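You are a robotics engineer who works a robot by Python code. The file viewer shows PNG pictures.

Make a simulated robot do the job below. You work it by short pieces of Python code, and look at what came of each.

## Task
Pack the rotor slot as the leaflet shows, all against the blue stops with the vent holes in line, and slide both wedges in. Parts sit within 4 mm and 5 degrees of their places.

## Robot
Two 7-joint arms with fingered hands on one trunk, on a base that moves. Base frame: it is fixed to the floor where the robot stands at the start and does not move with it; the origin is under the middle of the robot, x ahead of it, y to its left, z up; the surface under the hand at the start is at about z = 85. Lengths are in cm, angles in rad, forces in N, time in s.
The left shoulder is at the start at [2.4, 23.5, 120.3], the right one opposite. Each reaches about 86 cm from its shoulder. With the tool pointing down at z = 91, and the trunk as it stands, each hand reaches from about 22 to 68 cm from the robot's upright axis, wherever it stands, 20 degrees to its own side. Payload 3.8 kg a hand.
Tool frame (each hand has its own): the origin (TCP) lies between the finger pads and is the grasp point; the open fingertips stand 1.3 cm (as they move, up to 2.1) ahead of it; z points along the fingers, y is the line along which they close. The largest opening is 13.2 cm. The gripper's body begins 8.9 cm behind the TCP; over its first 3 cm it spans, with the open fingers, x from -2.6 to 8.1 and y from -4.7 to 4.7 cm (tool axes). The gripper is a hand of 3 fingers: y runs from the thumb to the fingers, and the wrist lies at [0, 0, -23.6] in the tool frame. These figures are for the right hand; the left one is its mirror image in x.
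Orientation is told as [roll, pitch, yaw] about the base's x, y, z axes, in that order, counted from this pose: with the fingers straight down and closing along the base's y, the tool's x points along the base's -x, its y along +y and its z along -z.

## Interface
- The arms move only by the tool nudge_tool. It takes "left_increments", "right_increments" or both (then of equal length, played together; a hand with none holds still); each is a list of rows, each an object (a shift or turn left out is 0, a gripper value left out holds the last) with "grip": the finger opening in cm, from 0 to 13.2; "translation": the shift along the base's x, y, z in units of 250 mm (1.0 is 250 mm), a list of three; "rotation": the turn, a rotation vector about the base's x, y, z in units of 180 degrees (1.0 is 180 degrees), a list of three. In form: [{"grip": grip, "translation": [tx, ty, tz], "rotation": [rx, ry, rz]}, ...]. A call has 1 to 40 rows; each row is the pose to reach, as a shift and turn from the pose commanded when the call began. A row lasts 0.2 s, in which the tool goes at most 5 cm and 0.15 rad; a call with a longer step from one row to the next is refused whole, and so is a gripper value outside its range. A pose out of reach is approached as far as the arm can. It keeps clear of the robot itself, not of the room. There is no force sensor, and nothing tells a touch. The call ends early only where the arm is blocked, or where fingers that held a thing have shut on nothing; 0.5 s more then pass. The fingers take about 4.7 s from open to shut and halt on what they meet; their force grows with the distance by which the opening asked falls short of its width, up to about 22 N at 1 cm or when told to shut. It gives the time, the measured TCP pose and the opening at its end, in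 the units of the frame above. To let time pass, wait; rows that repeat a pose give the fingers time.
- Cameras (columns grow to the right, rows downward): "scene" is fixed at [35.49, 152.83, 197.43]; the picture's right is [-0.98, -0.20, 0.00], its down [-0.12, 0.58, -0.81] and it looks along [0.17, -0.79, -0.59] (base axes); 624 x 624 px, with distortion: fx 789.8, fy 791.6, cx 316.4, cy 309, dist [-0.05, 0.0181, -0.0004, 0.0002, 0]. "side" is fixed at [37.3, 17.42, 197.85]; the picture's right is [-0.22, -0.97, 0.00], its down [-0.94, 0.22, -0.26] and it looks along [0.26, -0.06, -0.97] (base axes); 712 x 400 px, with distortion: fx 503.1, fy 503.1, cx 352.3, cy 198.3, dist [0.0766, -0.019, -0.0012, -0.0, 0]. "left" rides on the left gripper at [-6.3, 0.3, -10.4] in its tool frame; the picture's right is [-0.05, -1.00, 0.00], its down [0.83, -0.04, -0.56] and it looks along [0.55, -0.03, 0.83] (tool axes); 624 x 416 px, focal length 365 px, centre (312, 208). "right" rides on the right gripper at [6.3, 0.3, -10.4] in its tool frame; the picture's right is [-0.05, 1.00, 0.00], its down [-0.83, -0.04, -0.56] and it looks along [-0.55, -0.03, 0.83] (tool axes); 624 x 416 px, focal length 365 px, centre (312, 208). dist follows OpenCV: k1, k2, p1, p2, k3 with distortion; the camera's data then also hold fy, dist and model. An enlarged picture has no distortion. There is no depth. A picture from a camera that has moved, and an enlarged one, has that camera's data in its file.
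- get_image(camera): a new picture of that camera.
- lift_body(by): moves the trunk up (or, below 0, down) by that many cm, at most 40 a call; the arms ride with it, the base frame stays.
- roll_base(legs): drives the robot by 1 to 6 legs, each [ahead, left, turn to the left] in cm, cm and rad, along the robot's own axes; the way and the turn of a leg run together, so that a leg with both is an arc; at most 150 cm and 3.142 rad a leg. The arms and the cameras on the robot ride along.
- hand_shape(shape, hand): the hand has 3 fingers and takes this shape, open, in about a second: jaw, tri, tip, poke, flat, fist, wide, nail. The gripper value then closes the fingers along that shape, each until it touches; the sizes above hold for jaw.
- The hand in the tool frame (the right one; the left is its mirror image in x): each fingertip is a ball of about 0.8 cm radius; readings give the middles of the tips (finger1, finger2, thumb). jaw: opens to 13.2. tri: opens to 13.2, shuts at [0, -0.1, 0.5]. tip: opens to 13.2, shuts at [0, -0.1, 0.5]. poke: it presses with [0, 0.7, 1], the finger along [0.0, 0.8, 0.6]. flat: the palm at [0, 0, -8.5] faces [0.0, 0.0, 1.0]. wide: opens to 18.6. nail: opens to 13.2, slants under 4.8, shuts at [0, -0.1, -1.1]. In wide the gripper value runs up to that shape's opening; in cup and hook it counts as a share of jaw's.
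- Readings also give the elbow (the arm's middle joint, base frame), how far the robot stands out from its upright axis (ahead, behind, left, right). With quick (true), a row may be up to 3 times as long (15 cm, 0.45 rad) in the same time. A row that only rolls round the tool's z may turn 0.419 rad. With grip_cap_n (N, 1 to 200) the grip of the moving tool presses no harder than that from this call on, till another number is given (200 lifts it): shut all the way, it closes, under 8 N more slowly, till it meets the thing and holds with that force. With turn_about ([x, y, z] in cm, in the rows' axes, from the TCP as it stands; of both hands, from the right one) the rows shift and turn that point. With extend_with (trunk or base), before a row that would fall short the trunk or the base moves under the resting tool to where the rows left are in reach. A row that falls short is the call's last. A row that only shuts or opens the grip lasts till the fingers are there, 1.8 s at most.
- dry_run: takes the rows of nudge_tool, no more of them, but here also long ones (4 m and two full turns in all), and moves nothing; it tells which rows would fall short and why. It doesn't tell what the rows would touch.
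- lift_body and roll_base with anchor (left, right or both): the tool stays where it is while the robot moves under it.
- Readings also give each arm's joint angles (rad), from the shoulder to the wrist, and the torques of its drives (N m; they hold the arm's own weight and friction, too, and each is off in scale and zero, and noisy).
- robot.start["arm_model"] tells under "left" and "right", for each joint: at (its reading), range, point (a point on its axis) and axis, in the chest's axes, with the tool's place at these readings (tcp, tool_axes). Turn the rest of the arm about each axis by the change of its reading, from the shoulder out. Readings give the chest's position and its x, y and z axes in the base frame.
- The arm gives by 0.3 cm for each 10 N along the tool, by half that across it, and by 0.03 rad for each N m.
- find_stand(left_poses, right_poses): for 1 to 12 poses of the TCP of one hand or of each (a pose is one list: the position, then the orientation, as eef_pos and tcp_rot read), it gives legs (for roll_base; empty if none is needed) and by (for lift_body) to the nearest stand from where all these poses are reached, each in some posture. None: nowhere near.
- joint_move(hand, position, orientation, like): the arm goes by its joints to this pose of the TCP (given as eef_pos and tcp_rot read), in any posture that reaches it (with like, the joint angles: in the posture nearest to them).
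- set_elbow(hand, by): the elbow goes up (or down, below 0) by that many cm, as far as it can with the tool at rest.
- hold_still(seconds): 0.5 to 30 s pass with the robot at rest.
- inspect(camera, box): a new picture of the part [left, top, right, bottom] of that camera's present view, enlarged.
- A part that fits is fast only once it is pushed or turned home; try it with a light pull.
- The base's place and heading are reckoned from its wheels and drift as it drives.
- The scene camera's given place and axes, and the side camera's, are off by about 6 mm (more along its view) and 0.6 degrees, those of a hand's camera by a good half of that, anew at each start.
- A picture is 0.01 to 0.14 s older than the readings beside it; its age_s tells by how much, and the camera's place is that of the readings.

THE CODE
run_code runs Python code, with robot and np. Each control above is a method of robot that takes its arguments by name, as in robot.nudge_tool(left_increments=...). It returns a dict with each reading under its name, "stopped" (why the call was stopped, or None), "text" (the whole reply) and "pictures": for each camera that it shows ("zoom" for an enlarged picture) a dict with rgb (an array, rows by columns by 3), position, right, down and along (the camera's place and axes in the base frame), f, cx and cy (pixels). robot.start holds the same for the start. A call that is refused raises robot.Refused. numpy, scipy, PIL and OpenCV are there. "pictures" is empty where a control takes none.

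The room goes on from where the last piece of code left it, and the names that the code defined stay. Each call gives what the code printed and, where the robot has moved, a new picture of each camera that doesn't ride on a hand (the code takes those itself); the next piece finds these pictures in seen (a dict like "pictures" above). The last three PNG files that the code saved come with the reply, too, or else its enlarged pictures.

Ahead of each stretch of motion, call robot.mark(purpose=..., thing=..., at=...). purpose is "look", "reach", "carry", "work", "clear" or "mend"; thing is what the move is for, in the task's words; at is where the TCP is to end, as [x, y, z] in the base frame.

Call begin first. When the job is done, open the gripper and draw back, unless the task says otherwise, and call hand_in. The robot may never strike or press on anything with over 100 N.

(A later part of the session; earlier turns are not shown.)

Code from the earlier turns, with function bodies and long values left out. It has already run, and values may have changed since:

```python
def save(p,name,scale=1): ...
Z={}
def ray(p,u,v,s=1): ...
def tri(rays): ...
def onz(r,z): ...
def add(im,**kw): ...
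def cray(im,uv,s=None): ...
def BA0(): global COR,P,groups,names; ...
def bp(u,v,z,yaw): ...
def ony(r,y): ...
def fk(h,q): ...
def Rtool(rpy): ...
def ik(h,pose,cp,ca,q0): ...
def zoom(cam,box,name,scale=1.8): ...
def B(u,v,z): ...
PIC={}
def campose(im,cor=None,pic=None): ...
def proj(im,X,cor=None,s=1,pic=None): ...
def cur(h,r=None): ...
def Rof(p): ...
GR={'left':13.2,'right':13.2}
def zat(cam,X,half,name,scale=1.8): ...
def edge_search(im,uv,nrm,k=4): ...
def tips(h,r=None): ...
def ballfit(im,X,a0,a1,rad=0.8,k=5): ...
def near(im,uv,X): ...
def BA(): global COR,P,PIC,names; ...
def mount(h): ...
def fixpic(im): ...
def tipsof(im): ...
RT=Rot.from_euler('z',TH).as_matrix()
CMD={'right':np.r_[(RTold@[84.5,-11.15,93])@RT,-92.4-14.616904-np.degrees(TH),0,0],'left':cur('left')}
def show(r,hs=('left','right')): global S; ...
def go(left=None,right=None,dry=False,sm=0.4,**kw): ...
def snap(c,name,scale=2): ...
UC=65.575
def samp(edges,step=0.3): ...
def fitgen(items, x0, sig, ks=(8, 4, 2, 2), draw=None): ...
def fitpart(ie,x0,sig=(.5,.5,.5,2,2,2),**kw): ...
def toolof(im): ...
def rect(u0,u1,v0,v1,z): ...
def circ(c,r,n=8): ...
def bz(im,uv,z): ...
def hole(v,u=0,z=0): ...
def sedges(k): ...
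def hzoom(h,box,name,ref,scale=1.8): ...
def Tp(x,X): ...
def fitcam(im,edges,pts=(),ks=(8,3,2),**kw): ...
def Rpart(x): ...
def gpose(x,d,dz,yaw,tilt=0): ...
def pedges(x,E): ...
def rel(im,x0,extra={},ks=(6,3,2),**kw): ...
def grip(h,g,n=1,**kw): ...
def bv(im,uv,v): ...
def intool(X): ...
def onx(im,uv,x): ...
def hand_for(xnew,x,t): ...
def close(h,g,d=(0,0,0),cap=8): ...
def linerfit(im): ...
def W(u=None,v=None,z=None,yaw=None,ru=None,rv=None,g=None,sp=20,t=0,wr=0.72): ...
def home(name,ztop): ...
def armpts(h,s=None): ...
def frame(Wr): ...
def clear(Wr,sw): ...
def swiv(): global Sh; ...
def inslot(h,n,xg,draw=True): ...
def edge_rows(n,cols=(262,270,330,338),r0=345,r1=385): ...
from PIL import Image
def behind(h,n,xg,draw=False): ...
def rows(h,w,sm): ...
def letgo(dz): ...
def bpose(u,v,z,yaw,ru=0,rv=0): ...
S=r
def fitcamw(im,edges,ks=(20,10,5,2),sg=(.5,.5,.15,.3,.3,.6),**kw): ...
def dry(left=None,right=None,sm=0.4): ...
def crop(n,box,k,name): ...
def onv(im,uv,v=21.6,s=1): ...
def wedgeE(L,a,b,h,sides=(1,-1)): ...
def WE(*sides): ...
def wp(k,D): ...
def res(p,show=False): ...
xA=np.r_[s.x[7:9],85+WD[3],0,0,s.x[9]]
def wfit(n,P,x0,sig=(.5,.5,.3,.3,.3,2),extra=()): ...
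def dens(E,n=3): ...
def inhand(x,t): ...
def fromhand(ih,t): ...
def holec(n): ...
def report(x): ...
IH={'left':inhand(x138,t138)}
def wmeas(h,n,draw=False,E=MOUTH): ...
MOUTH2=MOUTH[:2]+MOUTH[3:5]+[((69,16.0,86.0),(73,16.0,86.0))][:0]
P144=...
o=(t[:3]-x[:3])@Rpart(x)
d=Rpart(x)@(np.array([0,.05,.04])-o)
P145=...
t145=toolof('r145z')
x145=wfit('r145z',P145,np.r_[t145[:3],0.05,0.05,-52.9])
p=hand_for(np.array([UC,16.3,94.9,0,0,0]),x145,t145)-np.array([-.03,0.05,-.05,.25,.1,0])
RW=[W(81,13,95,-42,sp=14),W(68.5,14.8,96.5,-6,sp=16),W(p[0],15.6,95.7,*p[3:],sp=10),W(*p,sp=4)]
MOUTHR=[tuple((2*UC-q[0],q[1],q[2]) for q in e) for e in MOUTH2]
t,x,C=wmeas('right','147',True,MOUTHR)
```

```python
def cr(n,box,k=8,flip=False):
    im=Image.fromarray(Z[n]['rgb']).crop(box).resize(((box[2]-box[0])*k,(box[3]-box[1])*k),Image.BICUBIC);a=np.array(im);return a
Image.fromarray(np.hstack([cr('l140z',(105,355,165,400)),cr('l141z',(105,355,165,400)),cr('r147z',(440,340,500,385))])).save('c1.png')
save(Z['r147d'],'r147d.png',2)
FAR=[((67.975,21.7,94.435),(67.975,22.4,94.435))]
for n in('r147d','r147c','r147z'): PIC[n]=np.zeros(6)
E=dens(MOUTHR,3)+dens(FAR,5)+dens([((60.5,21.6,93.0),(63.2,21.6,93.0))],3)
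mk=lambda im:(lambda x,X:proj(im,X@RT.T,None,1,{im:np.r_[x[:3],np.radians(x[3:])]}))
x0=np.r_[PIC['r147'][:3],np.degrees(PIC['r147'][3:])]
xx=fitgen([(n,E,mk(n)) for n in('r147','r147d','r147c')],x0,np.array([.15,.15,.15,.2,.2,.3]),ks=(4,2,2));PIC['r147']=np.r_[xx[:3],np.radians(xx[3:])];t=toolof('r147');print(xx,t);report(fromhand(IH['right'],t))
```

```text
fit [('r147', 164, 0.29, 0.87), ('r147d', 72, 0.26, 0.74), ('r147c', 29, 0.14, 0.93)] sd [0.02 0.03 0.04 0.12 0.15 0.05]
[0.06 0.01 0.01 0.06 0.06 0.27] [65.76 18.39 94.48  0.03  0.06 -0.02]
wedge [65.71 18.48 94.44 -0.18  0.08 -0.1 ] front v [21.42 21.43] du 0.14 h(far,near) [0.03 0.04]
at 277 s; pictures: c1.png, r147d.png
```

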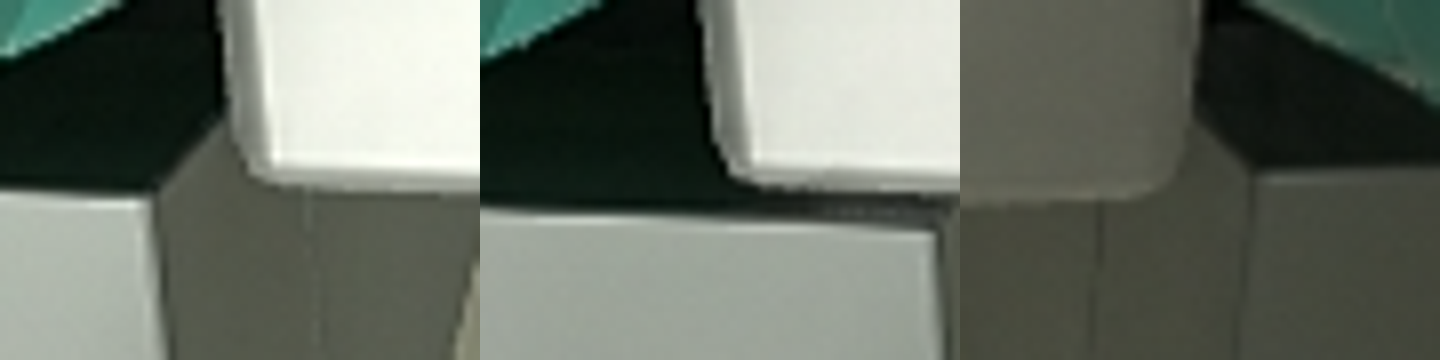

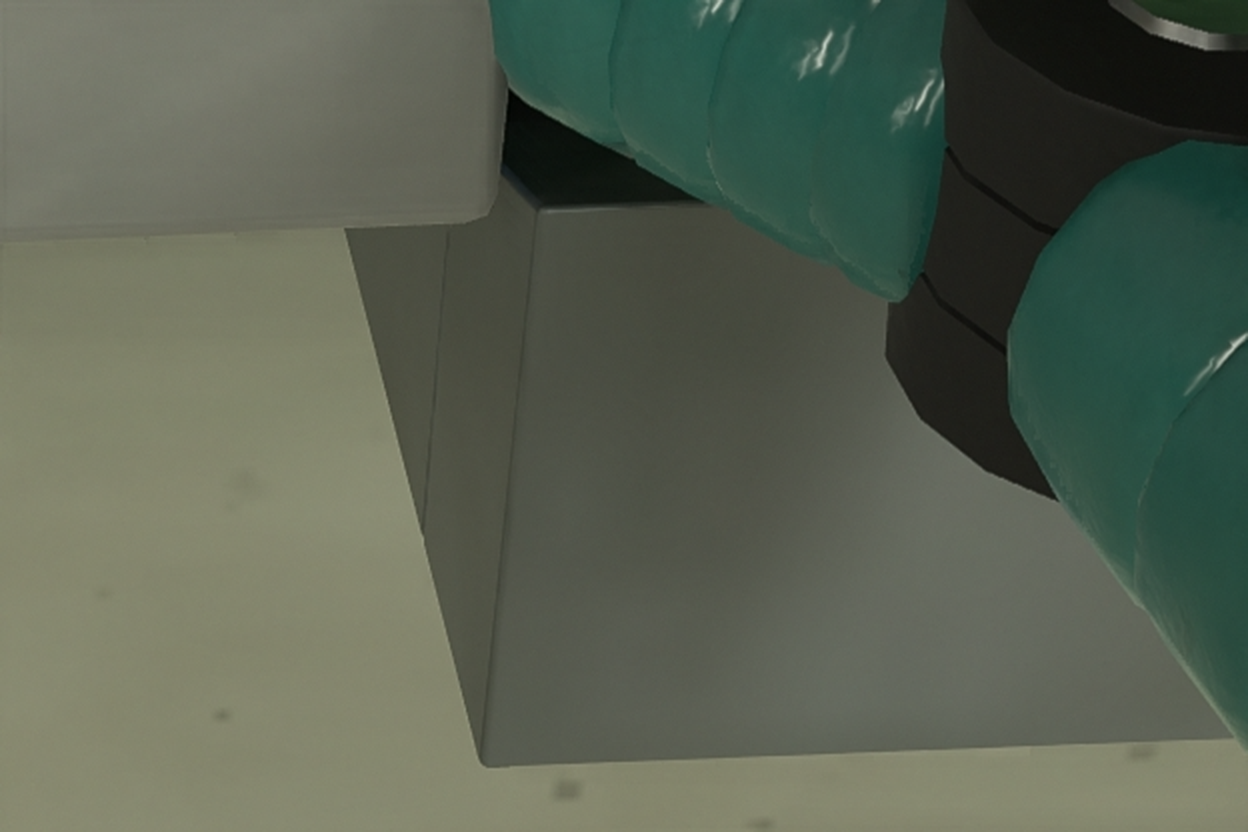

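```python
go(right=[W(65.58,18.3,94.57,0,0.1,-0.2,t=.2)],sm=.2)
t,x,C=wmeas('right','148',False,MOUTHR)
hzoom('right',[355,45,445,125],'r148c','r148',2)
Image.fromarray(np.hstack([cr('l141z',(105,355,165,400)),cr('r147z',(440,340,500,385)),cr('r148z',(440,340,500,385))])).save('c1.png')
```

```text
t 277.3 stopped None
right cmd [65.58 18.3  94.57  0.    0.1  -0.2 ] err [ 0.07 -0.02 -0.04 -0.24 -0.1   0.14] w 5.41 el [ 52.7   -6.75 128.13] 
   q [ 1.82  1.08 -1.72  1.97  1.74 -1.2  -0.37] tq [14.81, 4.94, 5.81, 0.11, -0.03, 0.06, 0.24] tips [[1.17, 3.46, 0.58], [-1.17, 3.43, 0.53], [0.0, -3.63, 0.47]]
 fit [('r148', 139, 0.09, 0.99)] sd [0.03 0.05 0.06 0.25 0.23 0.09]
r148 pic [ 0.01 -0.    0.02 -0.1   0.07  0.15] tool [65.65 18.31 94.51 -0.1  -0.08 -0.07] -cmd [ 0.07  0.01 -0.06 -0.1  -0.18  0.13]
wedge [65.6  18.39 94.47 -0.32  0.03 -0.24] front v [21.32 21.35] du 0.039 h(far,near) [0.05 0.06]
hole in hand [298.76 262.16  67.46]
 fit [('s148', 22, 0.47, 0.55)] sd [0.01 0.02 0.   0.01 0.01 0.01]
side says du,dv [-0.03  0.02]
at 277 s; pictures: scene, side, r148c.png, c1.png
```

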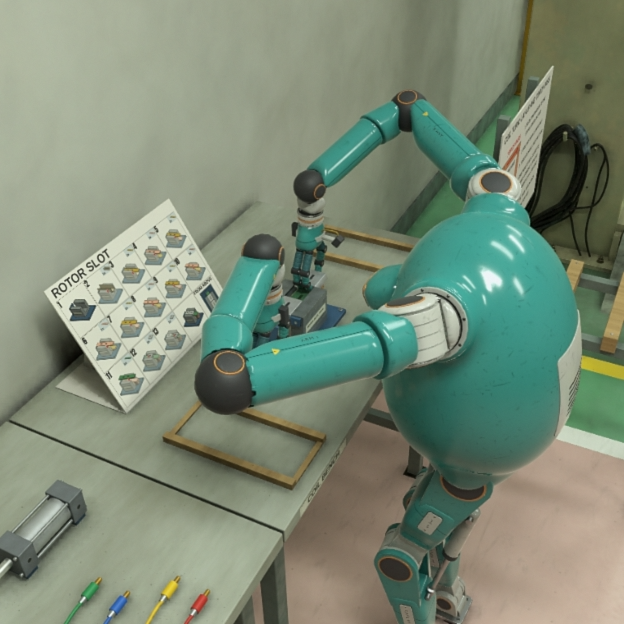

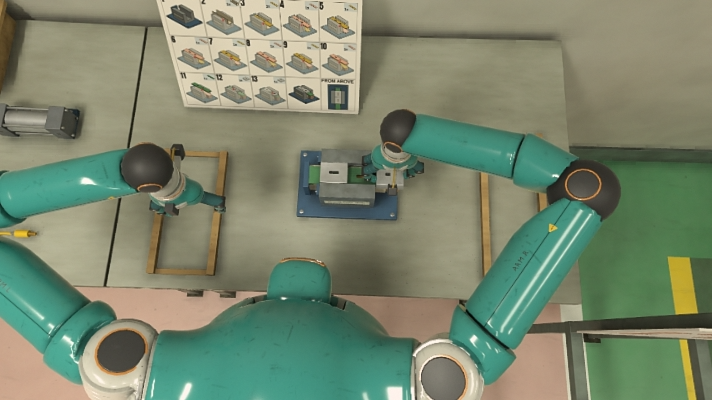

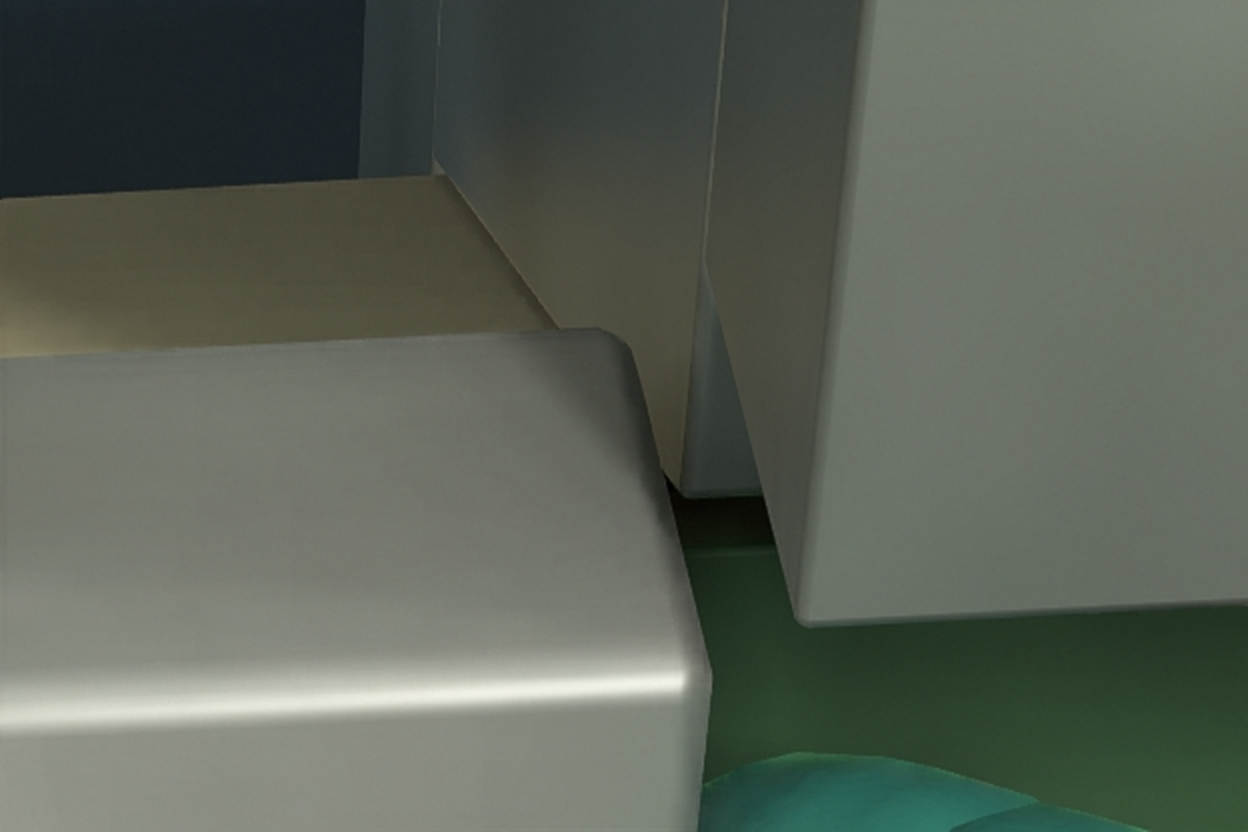

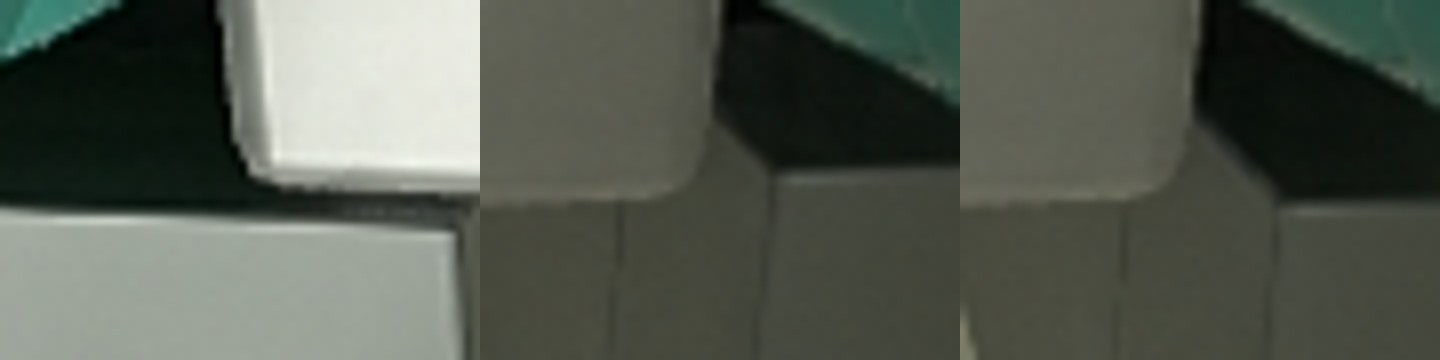

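```python
robot.mark(purpose='work',thing='slide wedge 2 into the groove up to wedge 1',at=B(65.55,24.7,94.55))
go(right=[W(65.55,19.05,94.58,sp=1.2)])
t,x,C=wmeas('right','149',False,MOUTHR)
hzoom('right',[355,45,445,125],'r149c','r149',1.5);save(Z['s149'],'s149.png',1.6)
```

```text
t 278.8 stopped None
right cmd [65.55 19.05 94.58  0.    0.1  -0.2 ] err [ 0.19  0.01 -0.04 -0.24 -0.1   0.14] w 5.41 el [ 52.87  -6.26 128.31] 
   q [ 1.82  1.06 -1.72  1.97  1.74 -1.2  -0.35] tq [15.01, 4.15, 5.79, 0.19, -0.03, 0.08, 0.25] tips [[1.17, 3.46, 0.58], [-1.17, 3.43, 0.53], [0.0, -3.63, 0.47]]
 fit [('r149', 146, 0.11, 0.95)] sd [0.03 0.05 0.07 0.23 0.24 0.08]
r149 pic [-0.06  0.06  0.04 -0.06  0.07  0.1 ] tool [65.58 19.09 94.5  -0.11 -0.05 -0.01] -cmd [ 0.03  0.04 -0.08 -0.11 -0.15  0.19]
wedge [65.53 19.17 94.46 -0.29  0.09 -0.24] front v [22.1  22.13] du -0.031 h(far,near) [0.04 0.05]
hole in hand [298.46 262.17  67.47]
 fit [('s149', 19, 0.69, 0.53)] sd [0.02 0.02 0.   0.01 0.01 0.01]
side says du,dv [-0.05 -0.  ]
at 279 s; pictures: scene, side, r149c.png, s149.png
```

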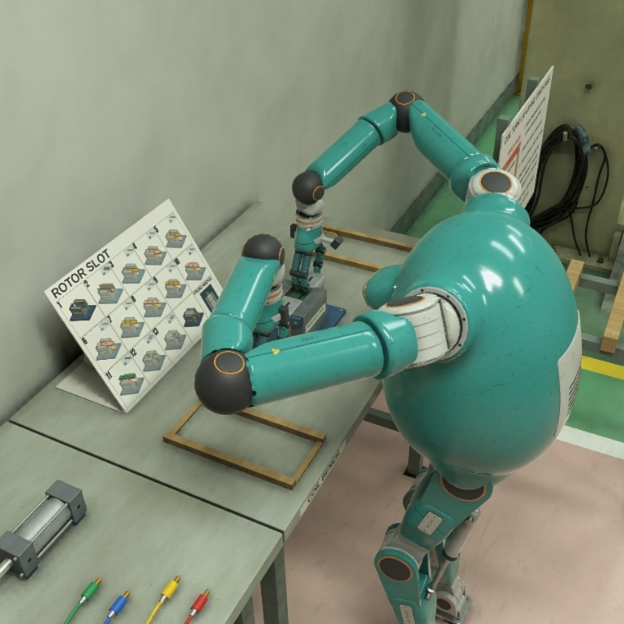

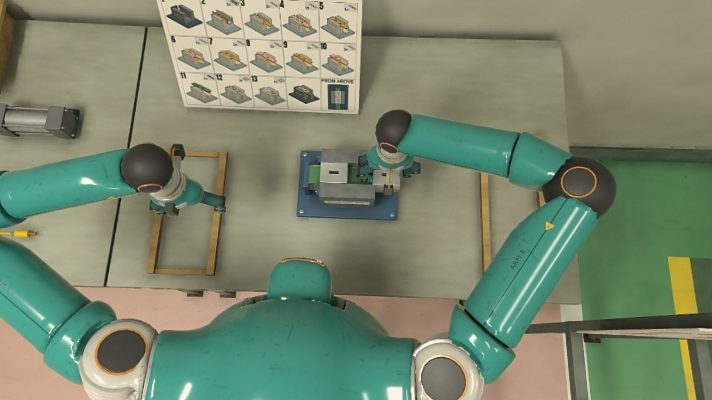

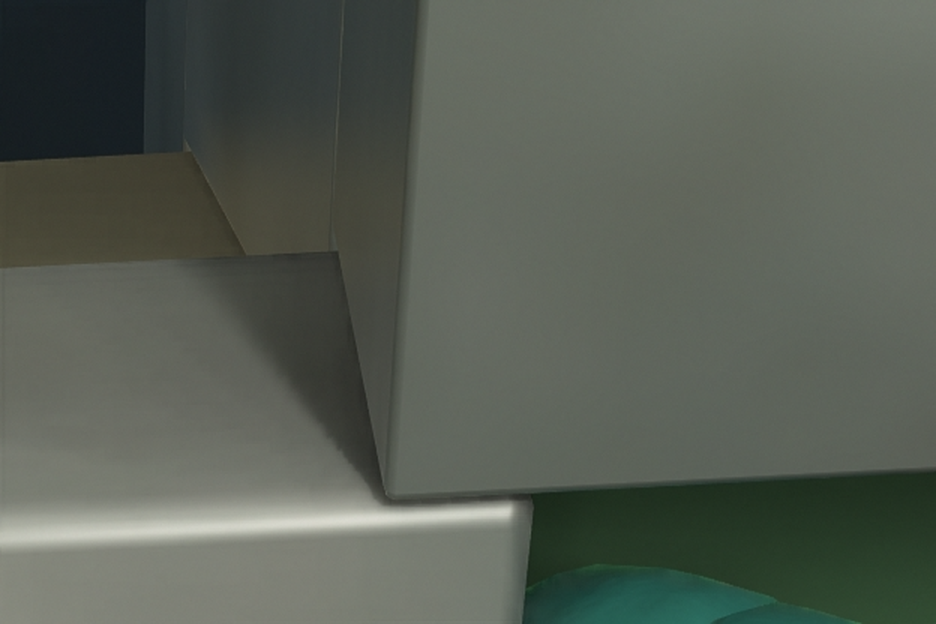

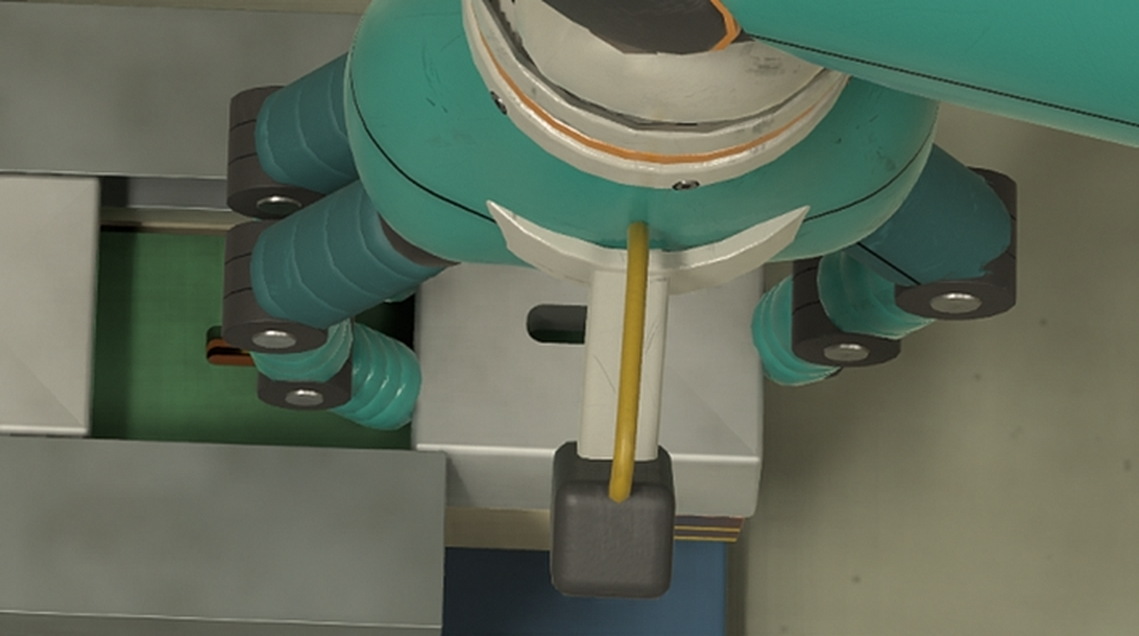

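```python
go(right=[W(65.57,21.95,94.6,sp=3)],grip_cap_n=9)
assert abs((cur('right')-CMD['right'])[1])<.35
r=robot.nudge_tool(right_increments=[{'grip':6.7}]);GR['right']=6.7;show(r,['right'])
assert r['right_gripper_width']>6.3
go(right=[W(65.57,21.95,95.45,0,14,0,wr=.4)])
snap('right','r150',2);zat('side',(UC,23,94),45,'s150',2)
```

```text
t 280.5 stopped None
right cmd [65.57 21.95 94.6   0.    0.1  -0.2 ] err [ 0.01 -0.3   0.14 -0.24 -0.1   0.14] w 5.44 el [ 54.09  -3.86 128.38] 
   q [ 1.83  0.99 -1.7   1.94  1.74 -1.21 -0.3 ] tq [16.87, 3.87, 7.27, 0.92, 0.56, 0.33, 0.26] tips [[1.17, 3.46, 0.58], [-1.17, 3.43, 0.53], [-0.01, -3.66, 0.41]]
t 281.5 stopped None
right cmd [65.57 21.95 94.6   0.    0.1  -0.2 ] err [ 0.   -0.04  0.13 -0.24  0.01  0.14] w 6.62 el [ 54.09  -3.86 128.38] 
   q [ 1.83  0.99 -1.7   1.94  1.74 -1.21 -0.3 ] tq [15.41, 4.05, 5.68, -0.11, 0.03, -0.05, 0.25] tips [[1.18, 4.15, 0.45], [-1.14, 4.06, 0.47], [-0.02, -4.33, 0.42]]
t 283.1 stopped None
right cmd [65.57 21.95 95.45  0.   14.    0.  ] err [ 0.04  0.02  0.1   0.11 -0.13  0.08] w 6.62 el [ 51.7   -8.53 127.05] 
   q [ 1.74  1.14 -1.64  1.98  1.83 -1.04 -0.47] tq [14.34, 4.8, 6.13, -0.21, 0.17, 0.14, 0.23] tips [[1.18, 4.15, 0.45], [-1.14, 4.06, 0.47], [-0.02, -4.33, 0.42]]
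at 283 s; pictures: scene, side, r150.png, s150.png
```

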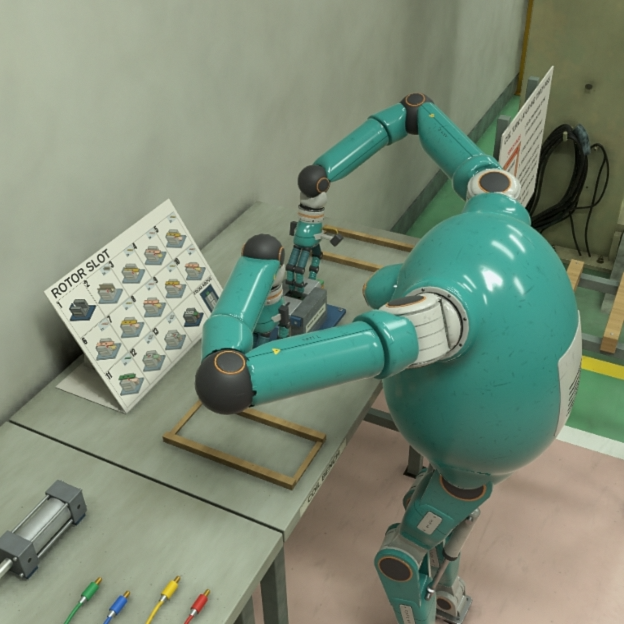

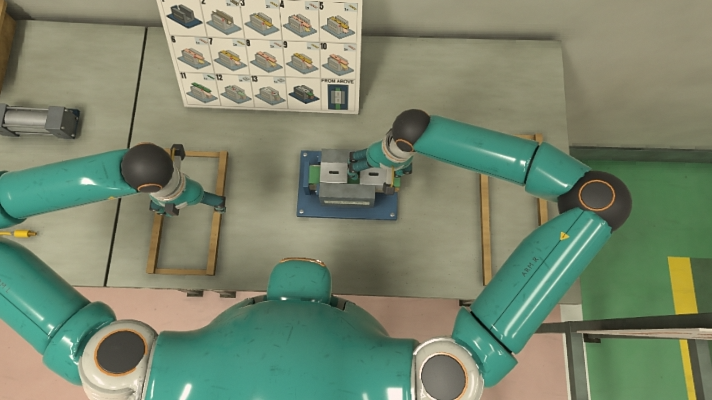

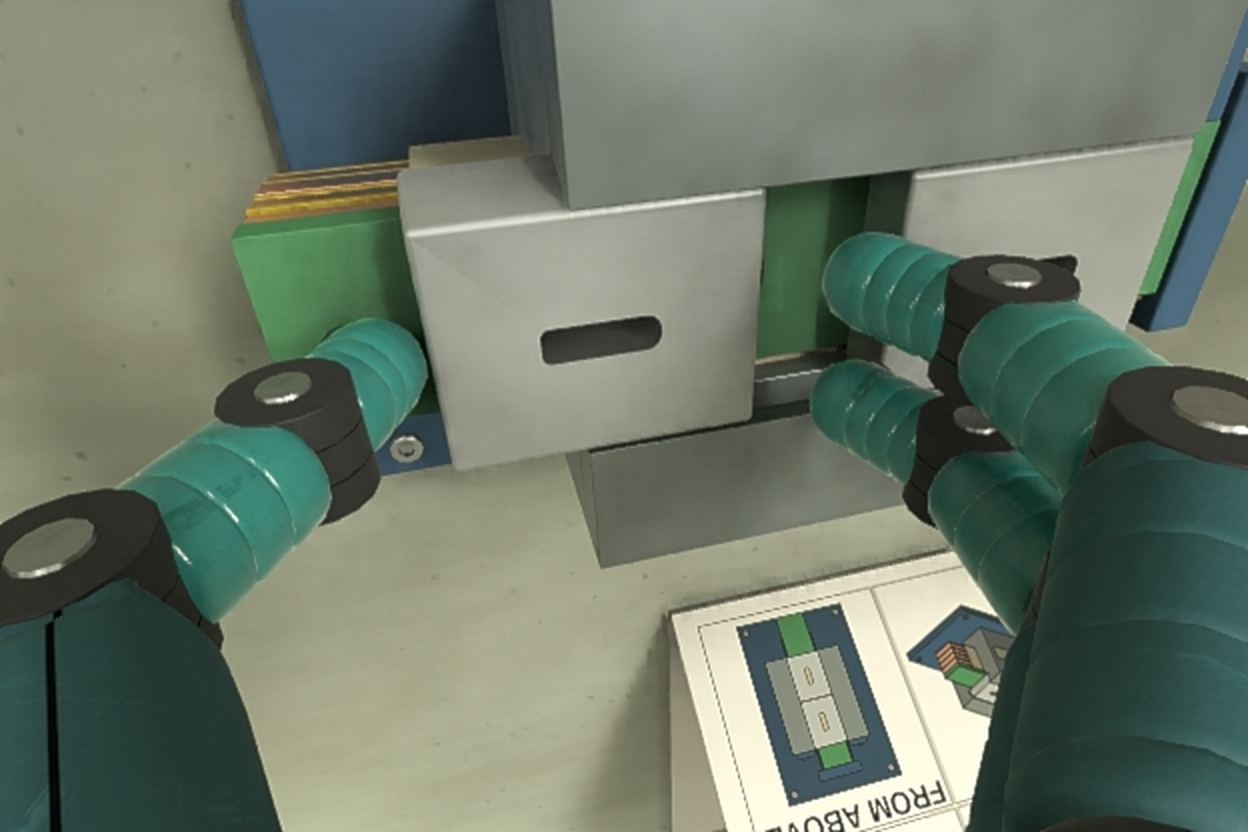

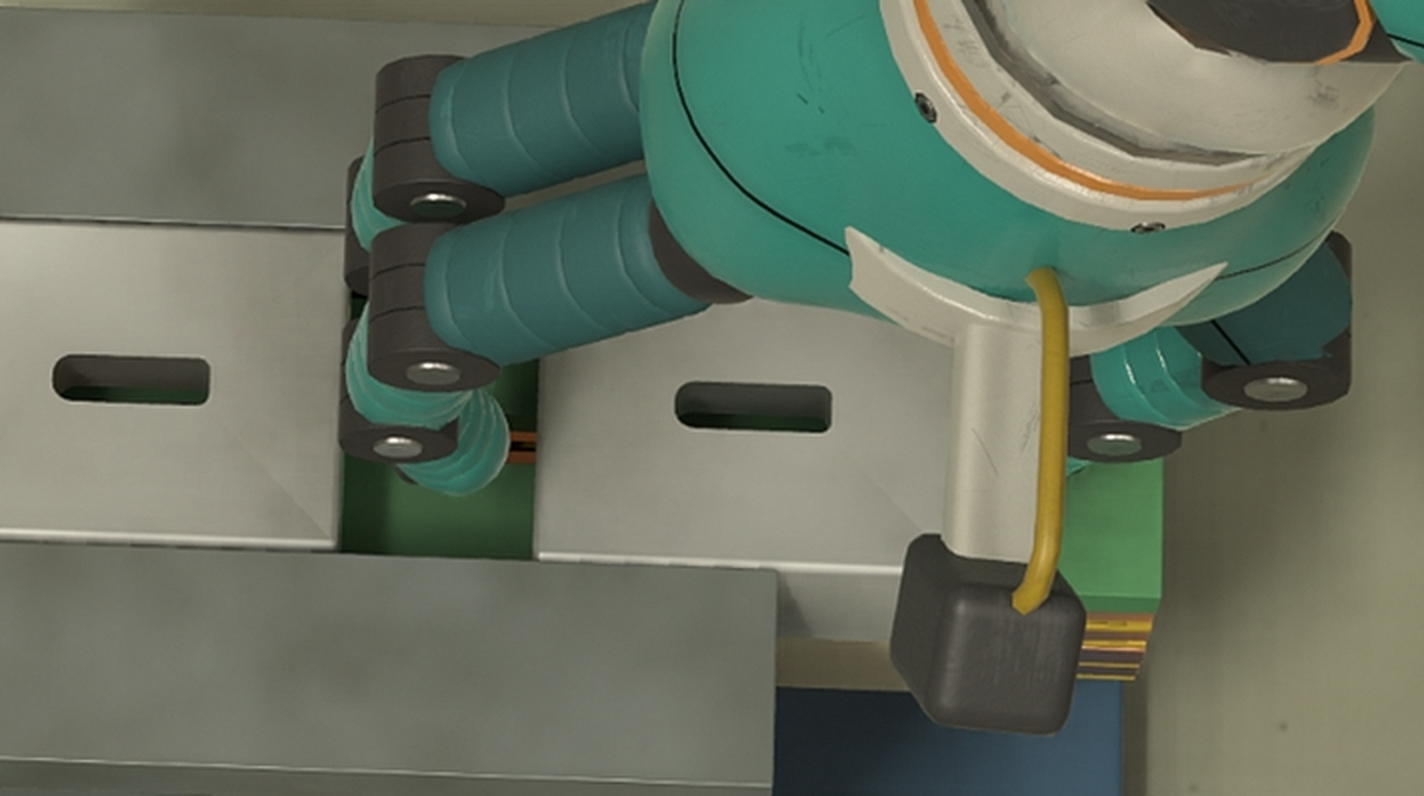

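```python
go(right=[W(65.55,22.4,95.33,sp=2.5),W(v=24.5,sp=3),W(v=25.22,sp=1.5)])
snap('right','r151',2);zat('side',(UC,26,94),45,'s151',2)
```

```text
t 285.4 stopped None
right cmd [65.55 25.22 95.33  0.   14.    0.  ] err [ 0.05 -0.18 -0.05  0.11 -0.36  0.08] w 6.81 el [ 53.02  -6.33 126.88] 
   q [ 1.75  1.05 -1.62  1.95  1.8  -1.04 -0.39] tq [15.32, 2.85, 6.33, 0.37, 0.24, 0.83, 0.23] tips [[1.18, 4.15, 0.45], [-1.14, 4.06, 0.47], [0.08, -4.52, 0.35]]
at 285 s; pictures: scene, side, r151.png, s151.png
```

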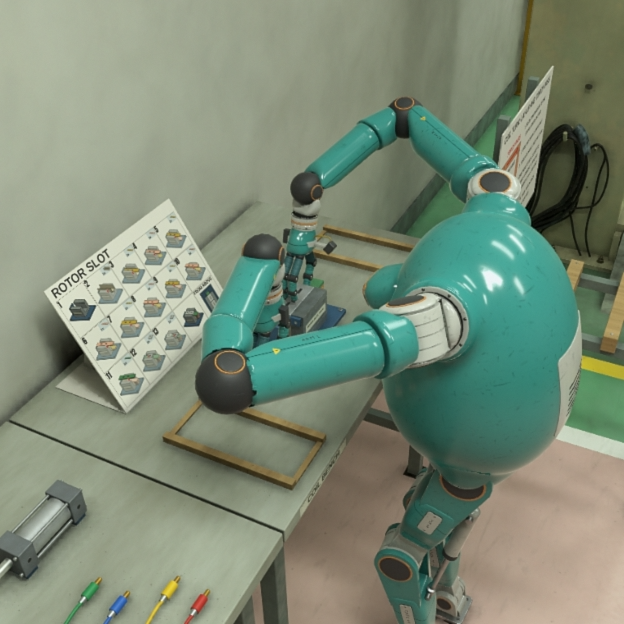

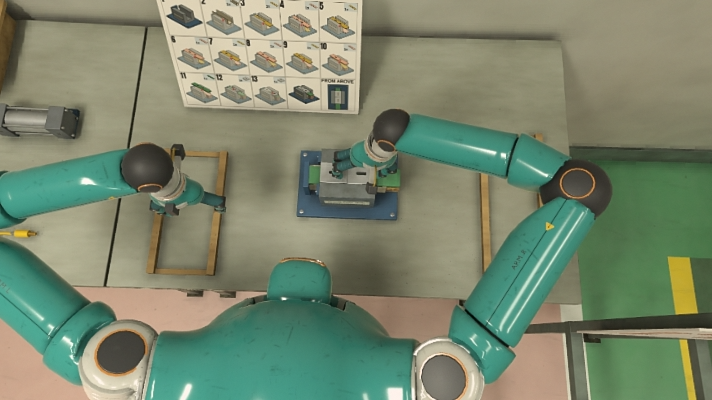

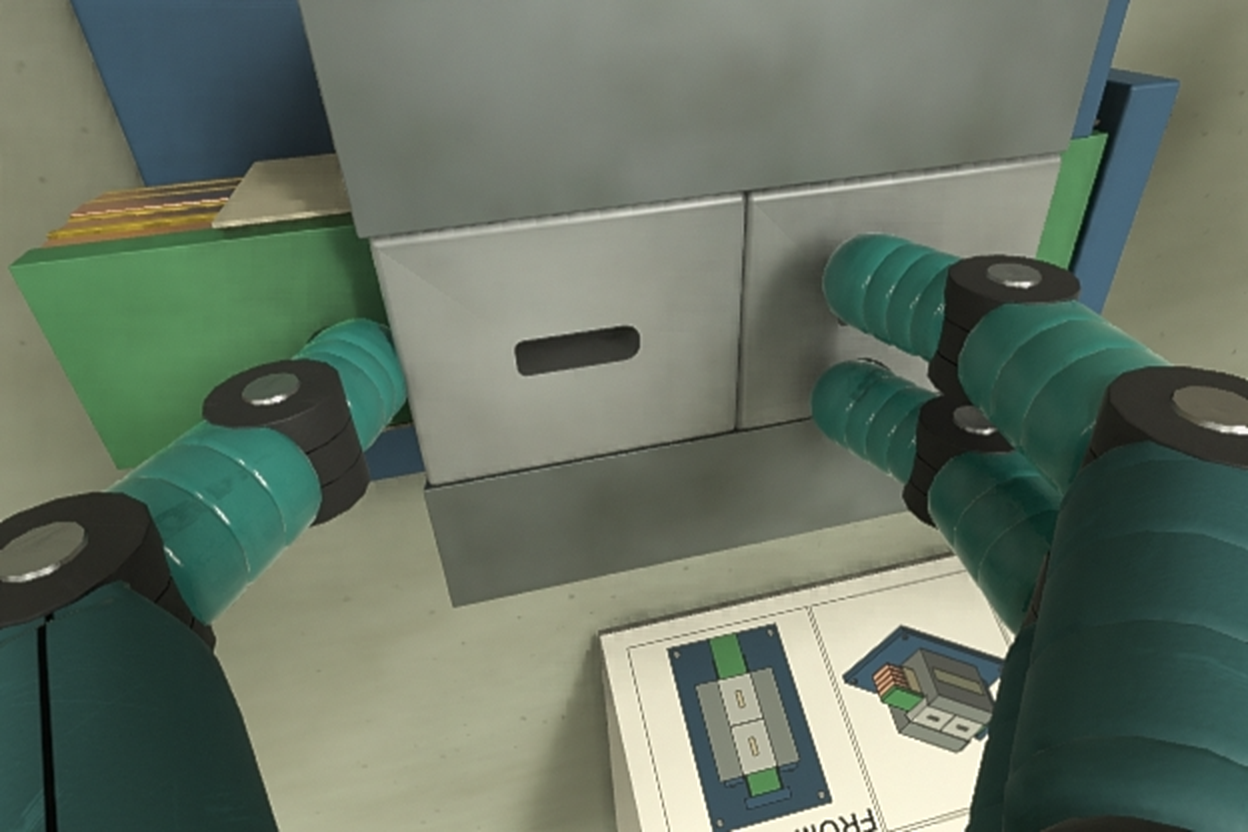

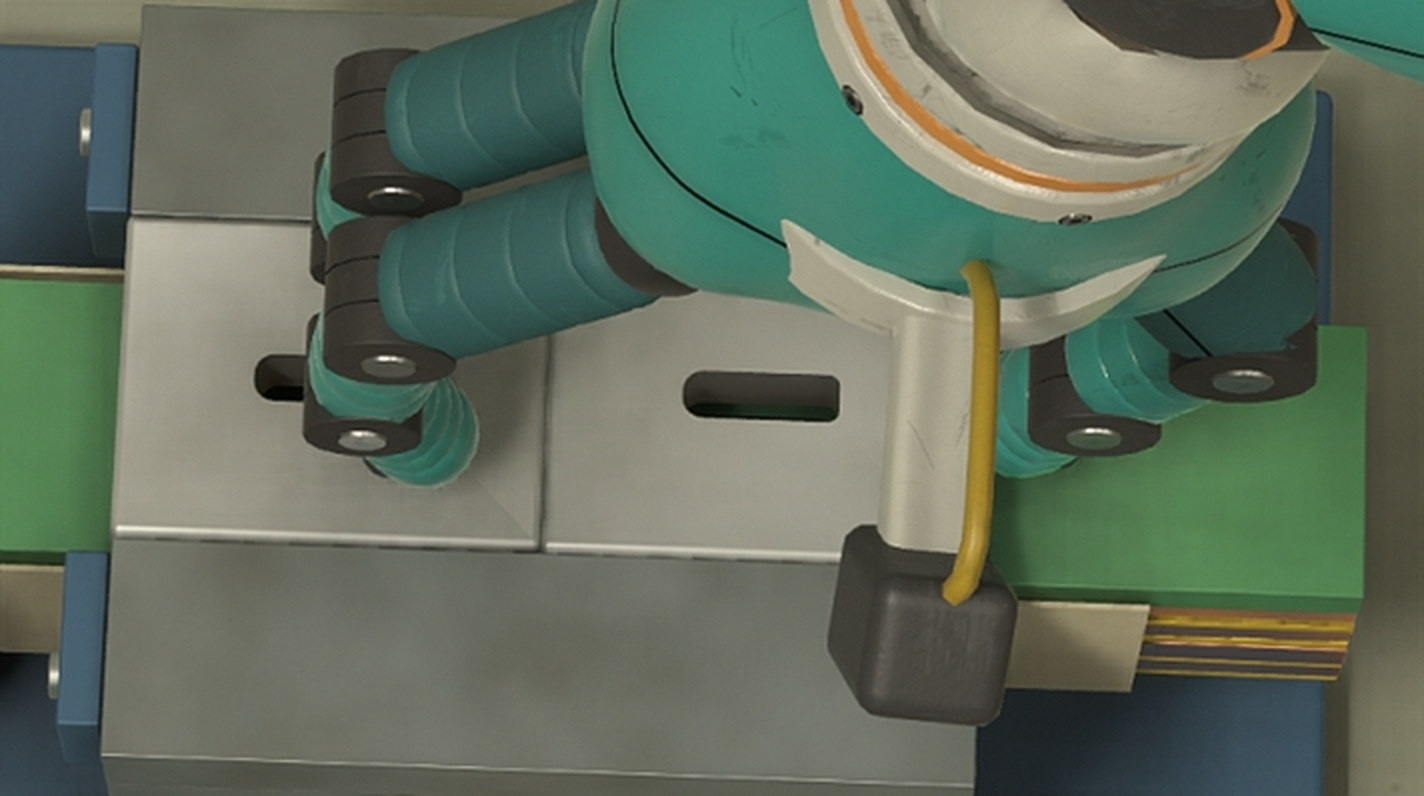

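```python
robot.mark(purpose='clear',thing='wedge 2',at=B(59,4,100))
RW=[W(65.55,24.4,96.2,sp=5),W(64.5,20,100,0,6,0,g=8.5,sp=14),W(59,4,100,0,0,0)]
swiv();print([clear((59,4,123.6),s)[1] for s in(15,25)])
dry(right=RW);go(right=RW,grip_cap_n=200)
zat('side',(UC,26,92),62,'sF',2)
for v in(30.65,24.75): print('wedge',fitpart({'sF':dens(hole(0),3)},[UC,v,94.4,0,0,0],sig=(.2,.3,.005,.01,.01,.5),ks=(4,2,2)))
print('green',fitpart({'sF':[((-2,10,0),(2,10,0)),((-2,-10,0),(2,-10,0)),((2,-10,0),(2,-7.2,0)),((2,7.6,0),(2,10,0))]},[65.48,26.13,92.77,0,0,0],sig=(.2,.3,.005,.01,.01,.5),ks=(3,2,2)))
zat('side',(UC-1.5,18.5,90.5),22,'sF2',1.5);zat('scene',(UC,30,90),50,'sF3',1.5)
```

```text
swivel 19.2 sign dist (array([ 53.16,  -6.17, 126.94]), np.float64(27.5))
[np.float64(14.2), np.float64(18.5)]
10 every row is in reach
t 287.8 stopped None
right cmd [ 59.   4. 100.   0.   0.   0.] err [ 0.03 -0.23  0.01  0.11 -0.11 -0.  ] w 8.28 el [ 38.62 -16.71 130.49] 
   q [ 1.85  1.63 -1.7   2.22  1.79 -1.33 -0.67] tq [9.97, 1.98, 5.16, -0.05, -0.07, -0.06, 0.26] tips [[1.16, 4.98, 0.45], [-1.22, 4.99, 0.45], [-0.06, -5.06, 0.33]]
 fit [('sF', 48, 0.19, 1.0)] sd [0.01 0.01 0.   0.01 0.01 0.46]
wedge [65.63 30.66 94.4  -0.    0.   -0.01]
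 fit [('sF', 48, 0.14, 1.0)] sd [0.01 0.01 0.   0.01 0.01 0.46]
wedge [65.6  24.69 94.4   0.    0.   -0.  ]
 fit [('sF', 42, 0.08, 1.0)] sd [0.01 0.01 0.   0.01 0.01 0.07]
green [65.49 26.13 92.77  0.   -0.    0.05]
at 288 s; pictures: scene, side, sF.png, sF2.png, sF3.png
```

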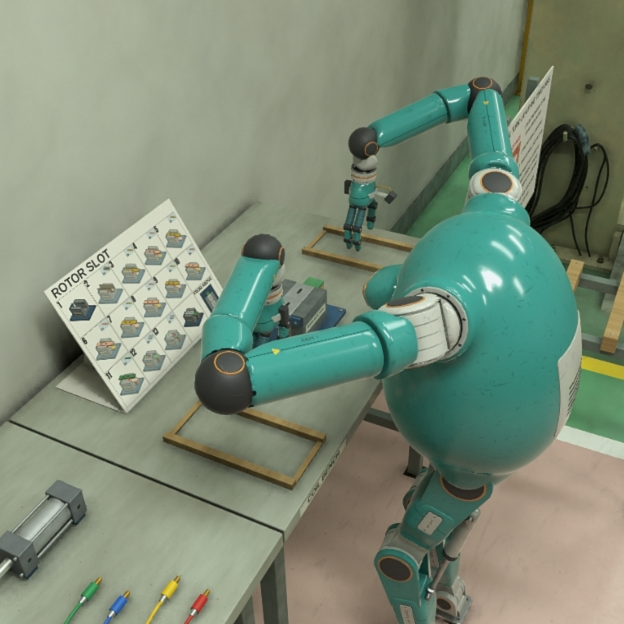

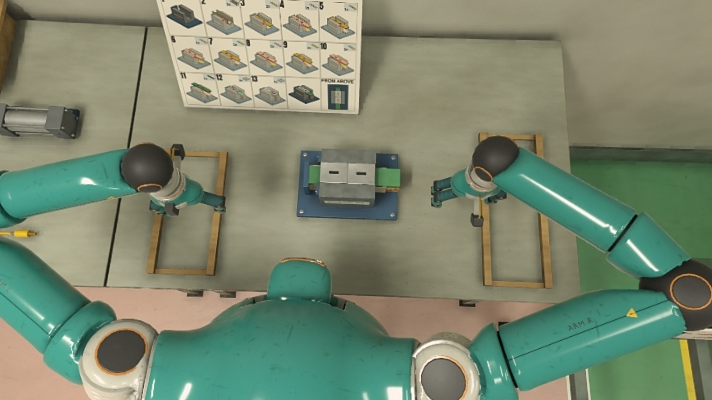

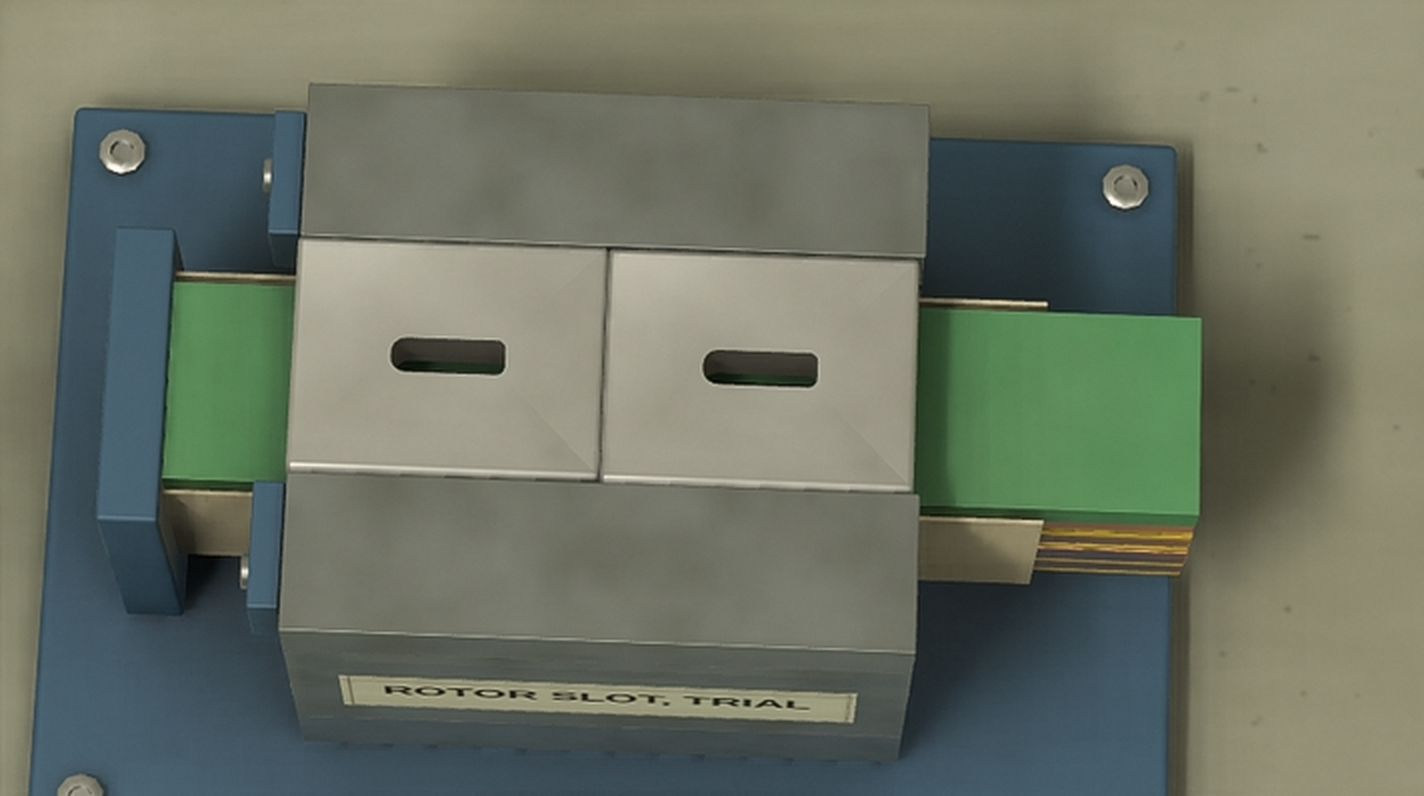

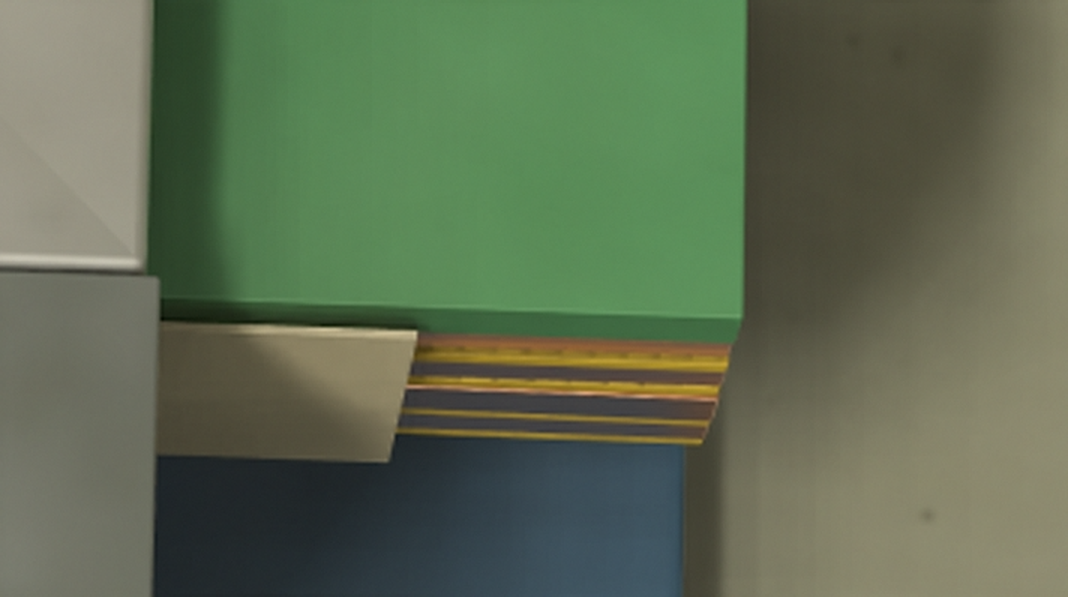

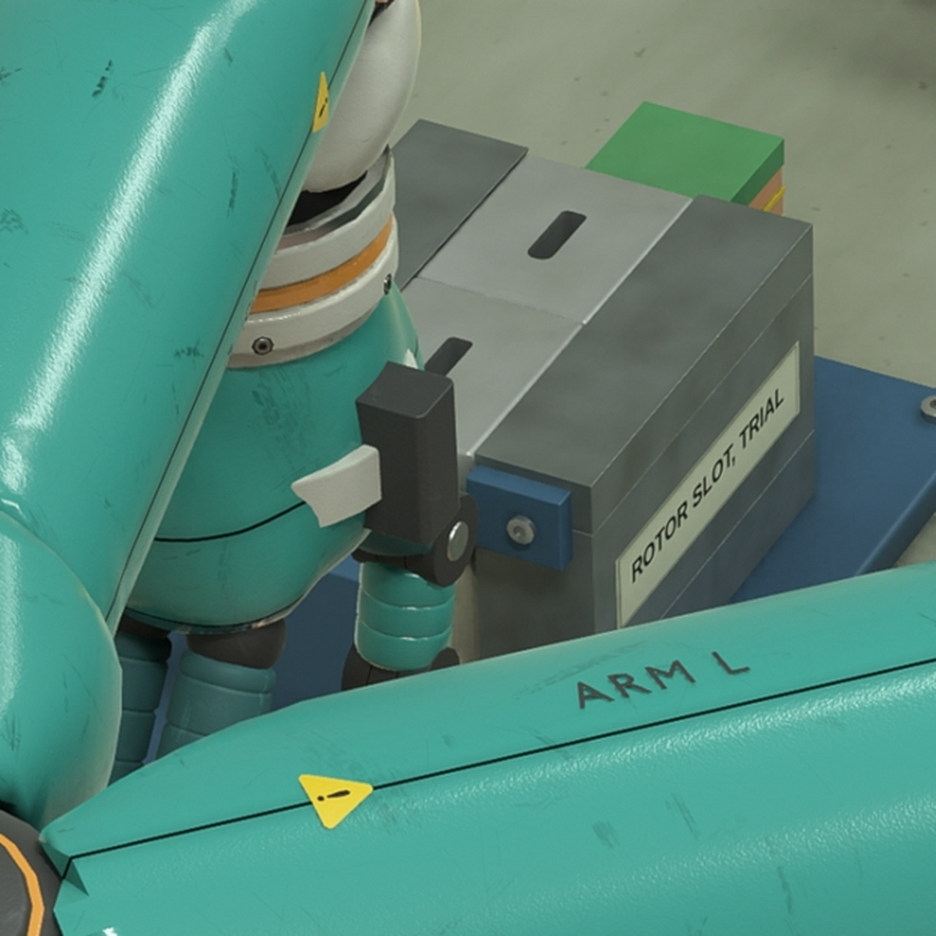

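Request:
hand_in()

```text
Handed in.
```

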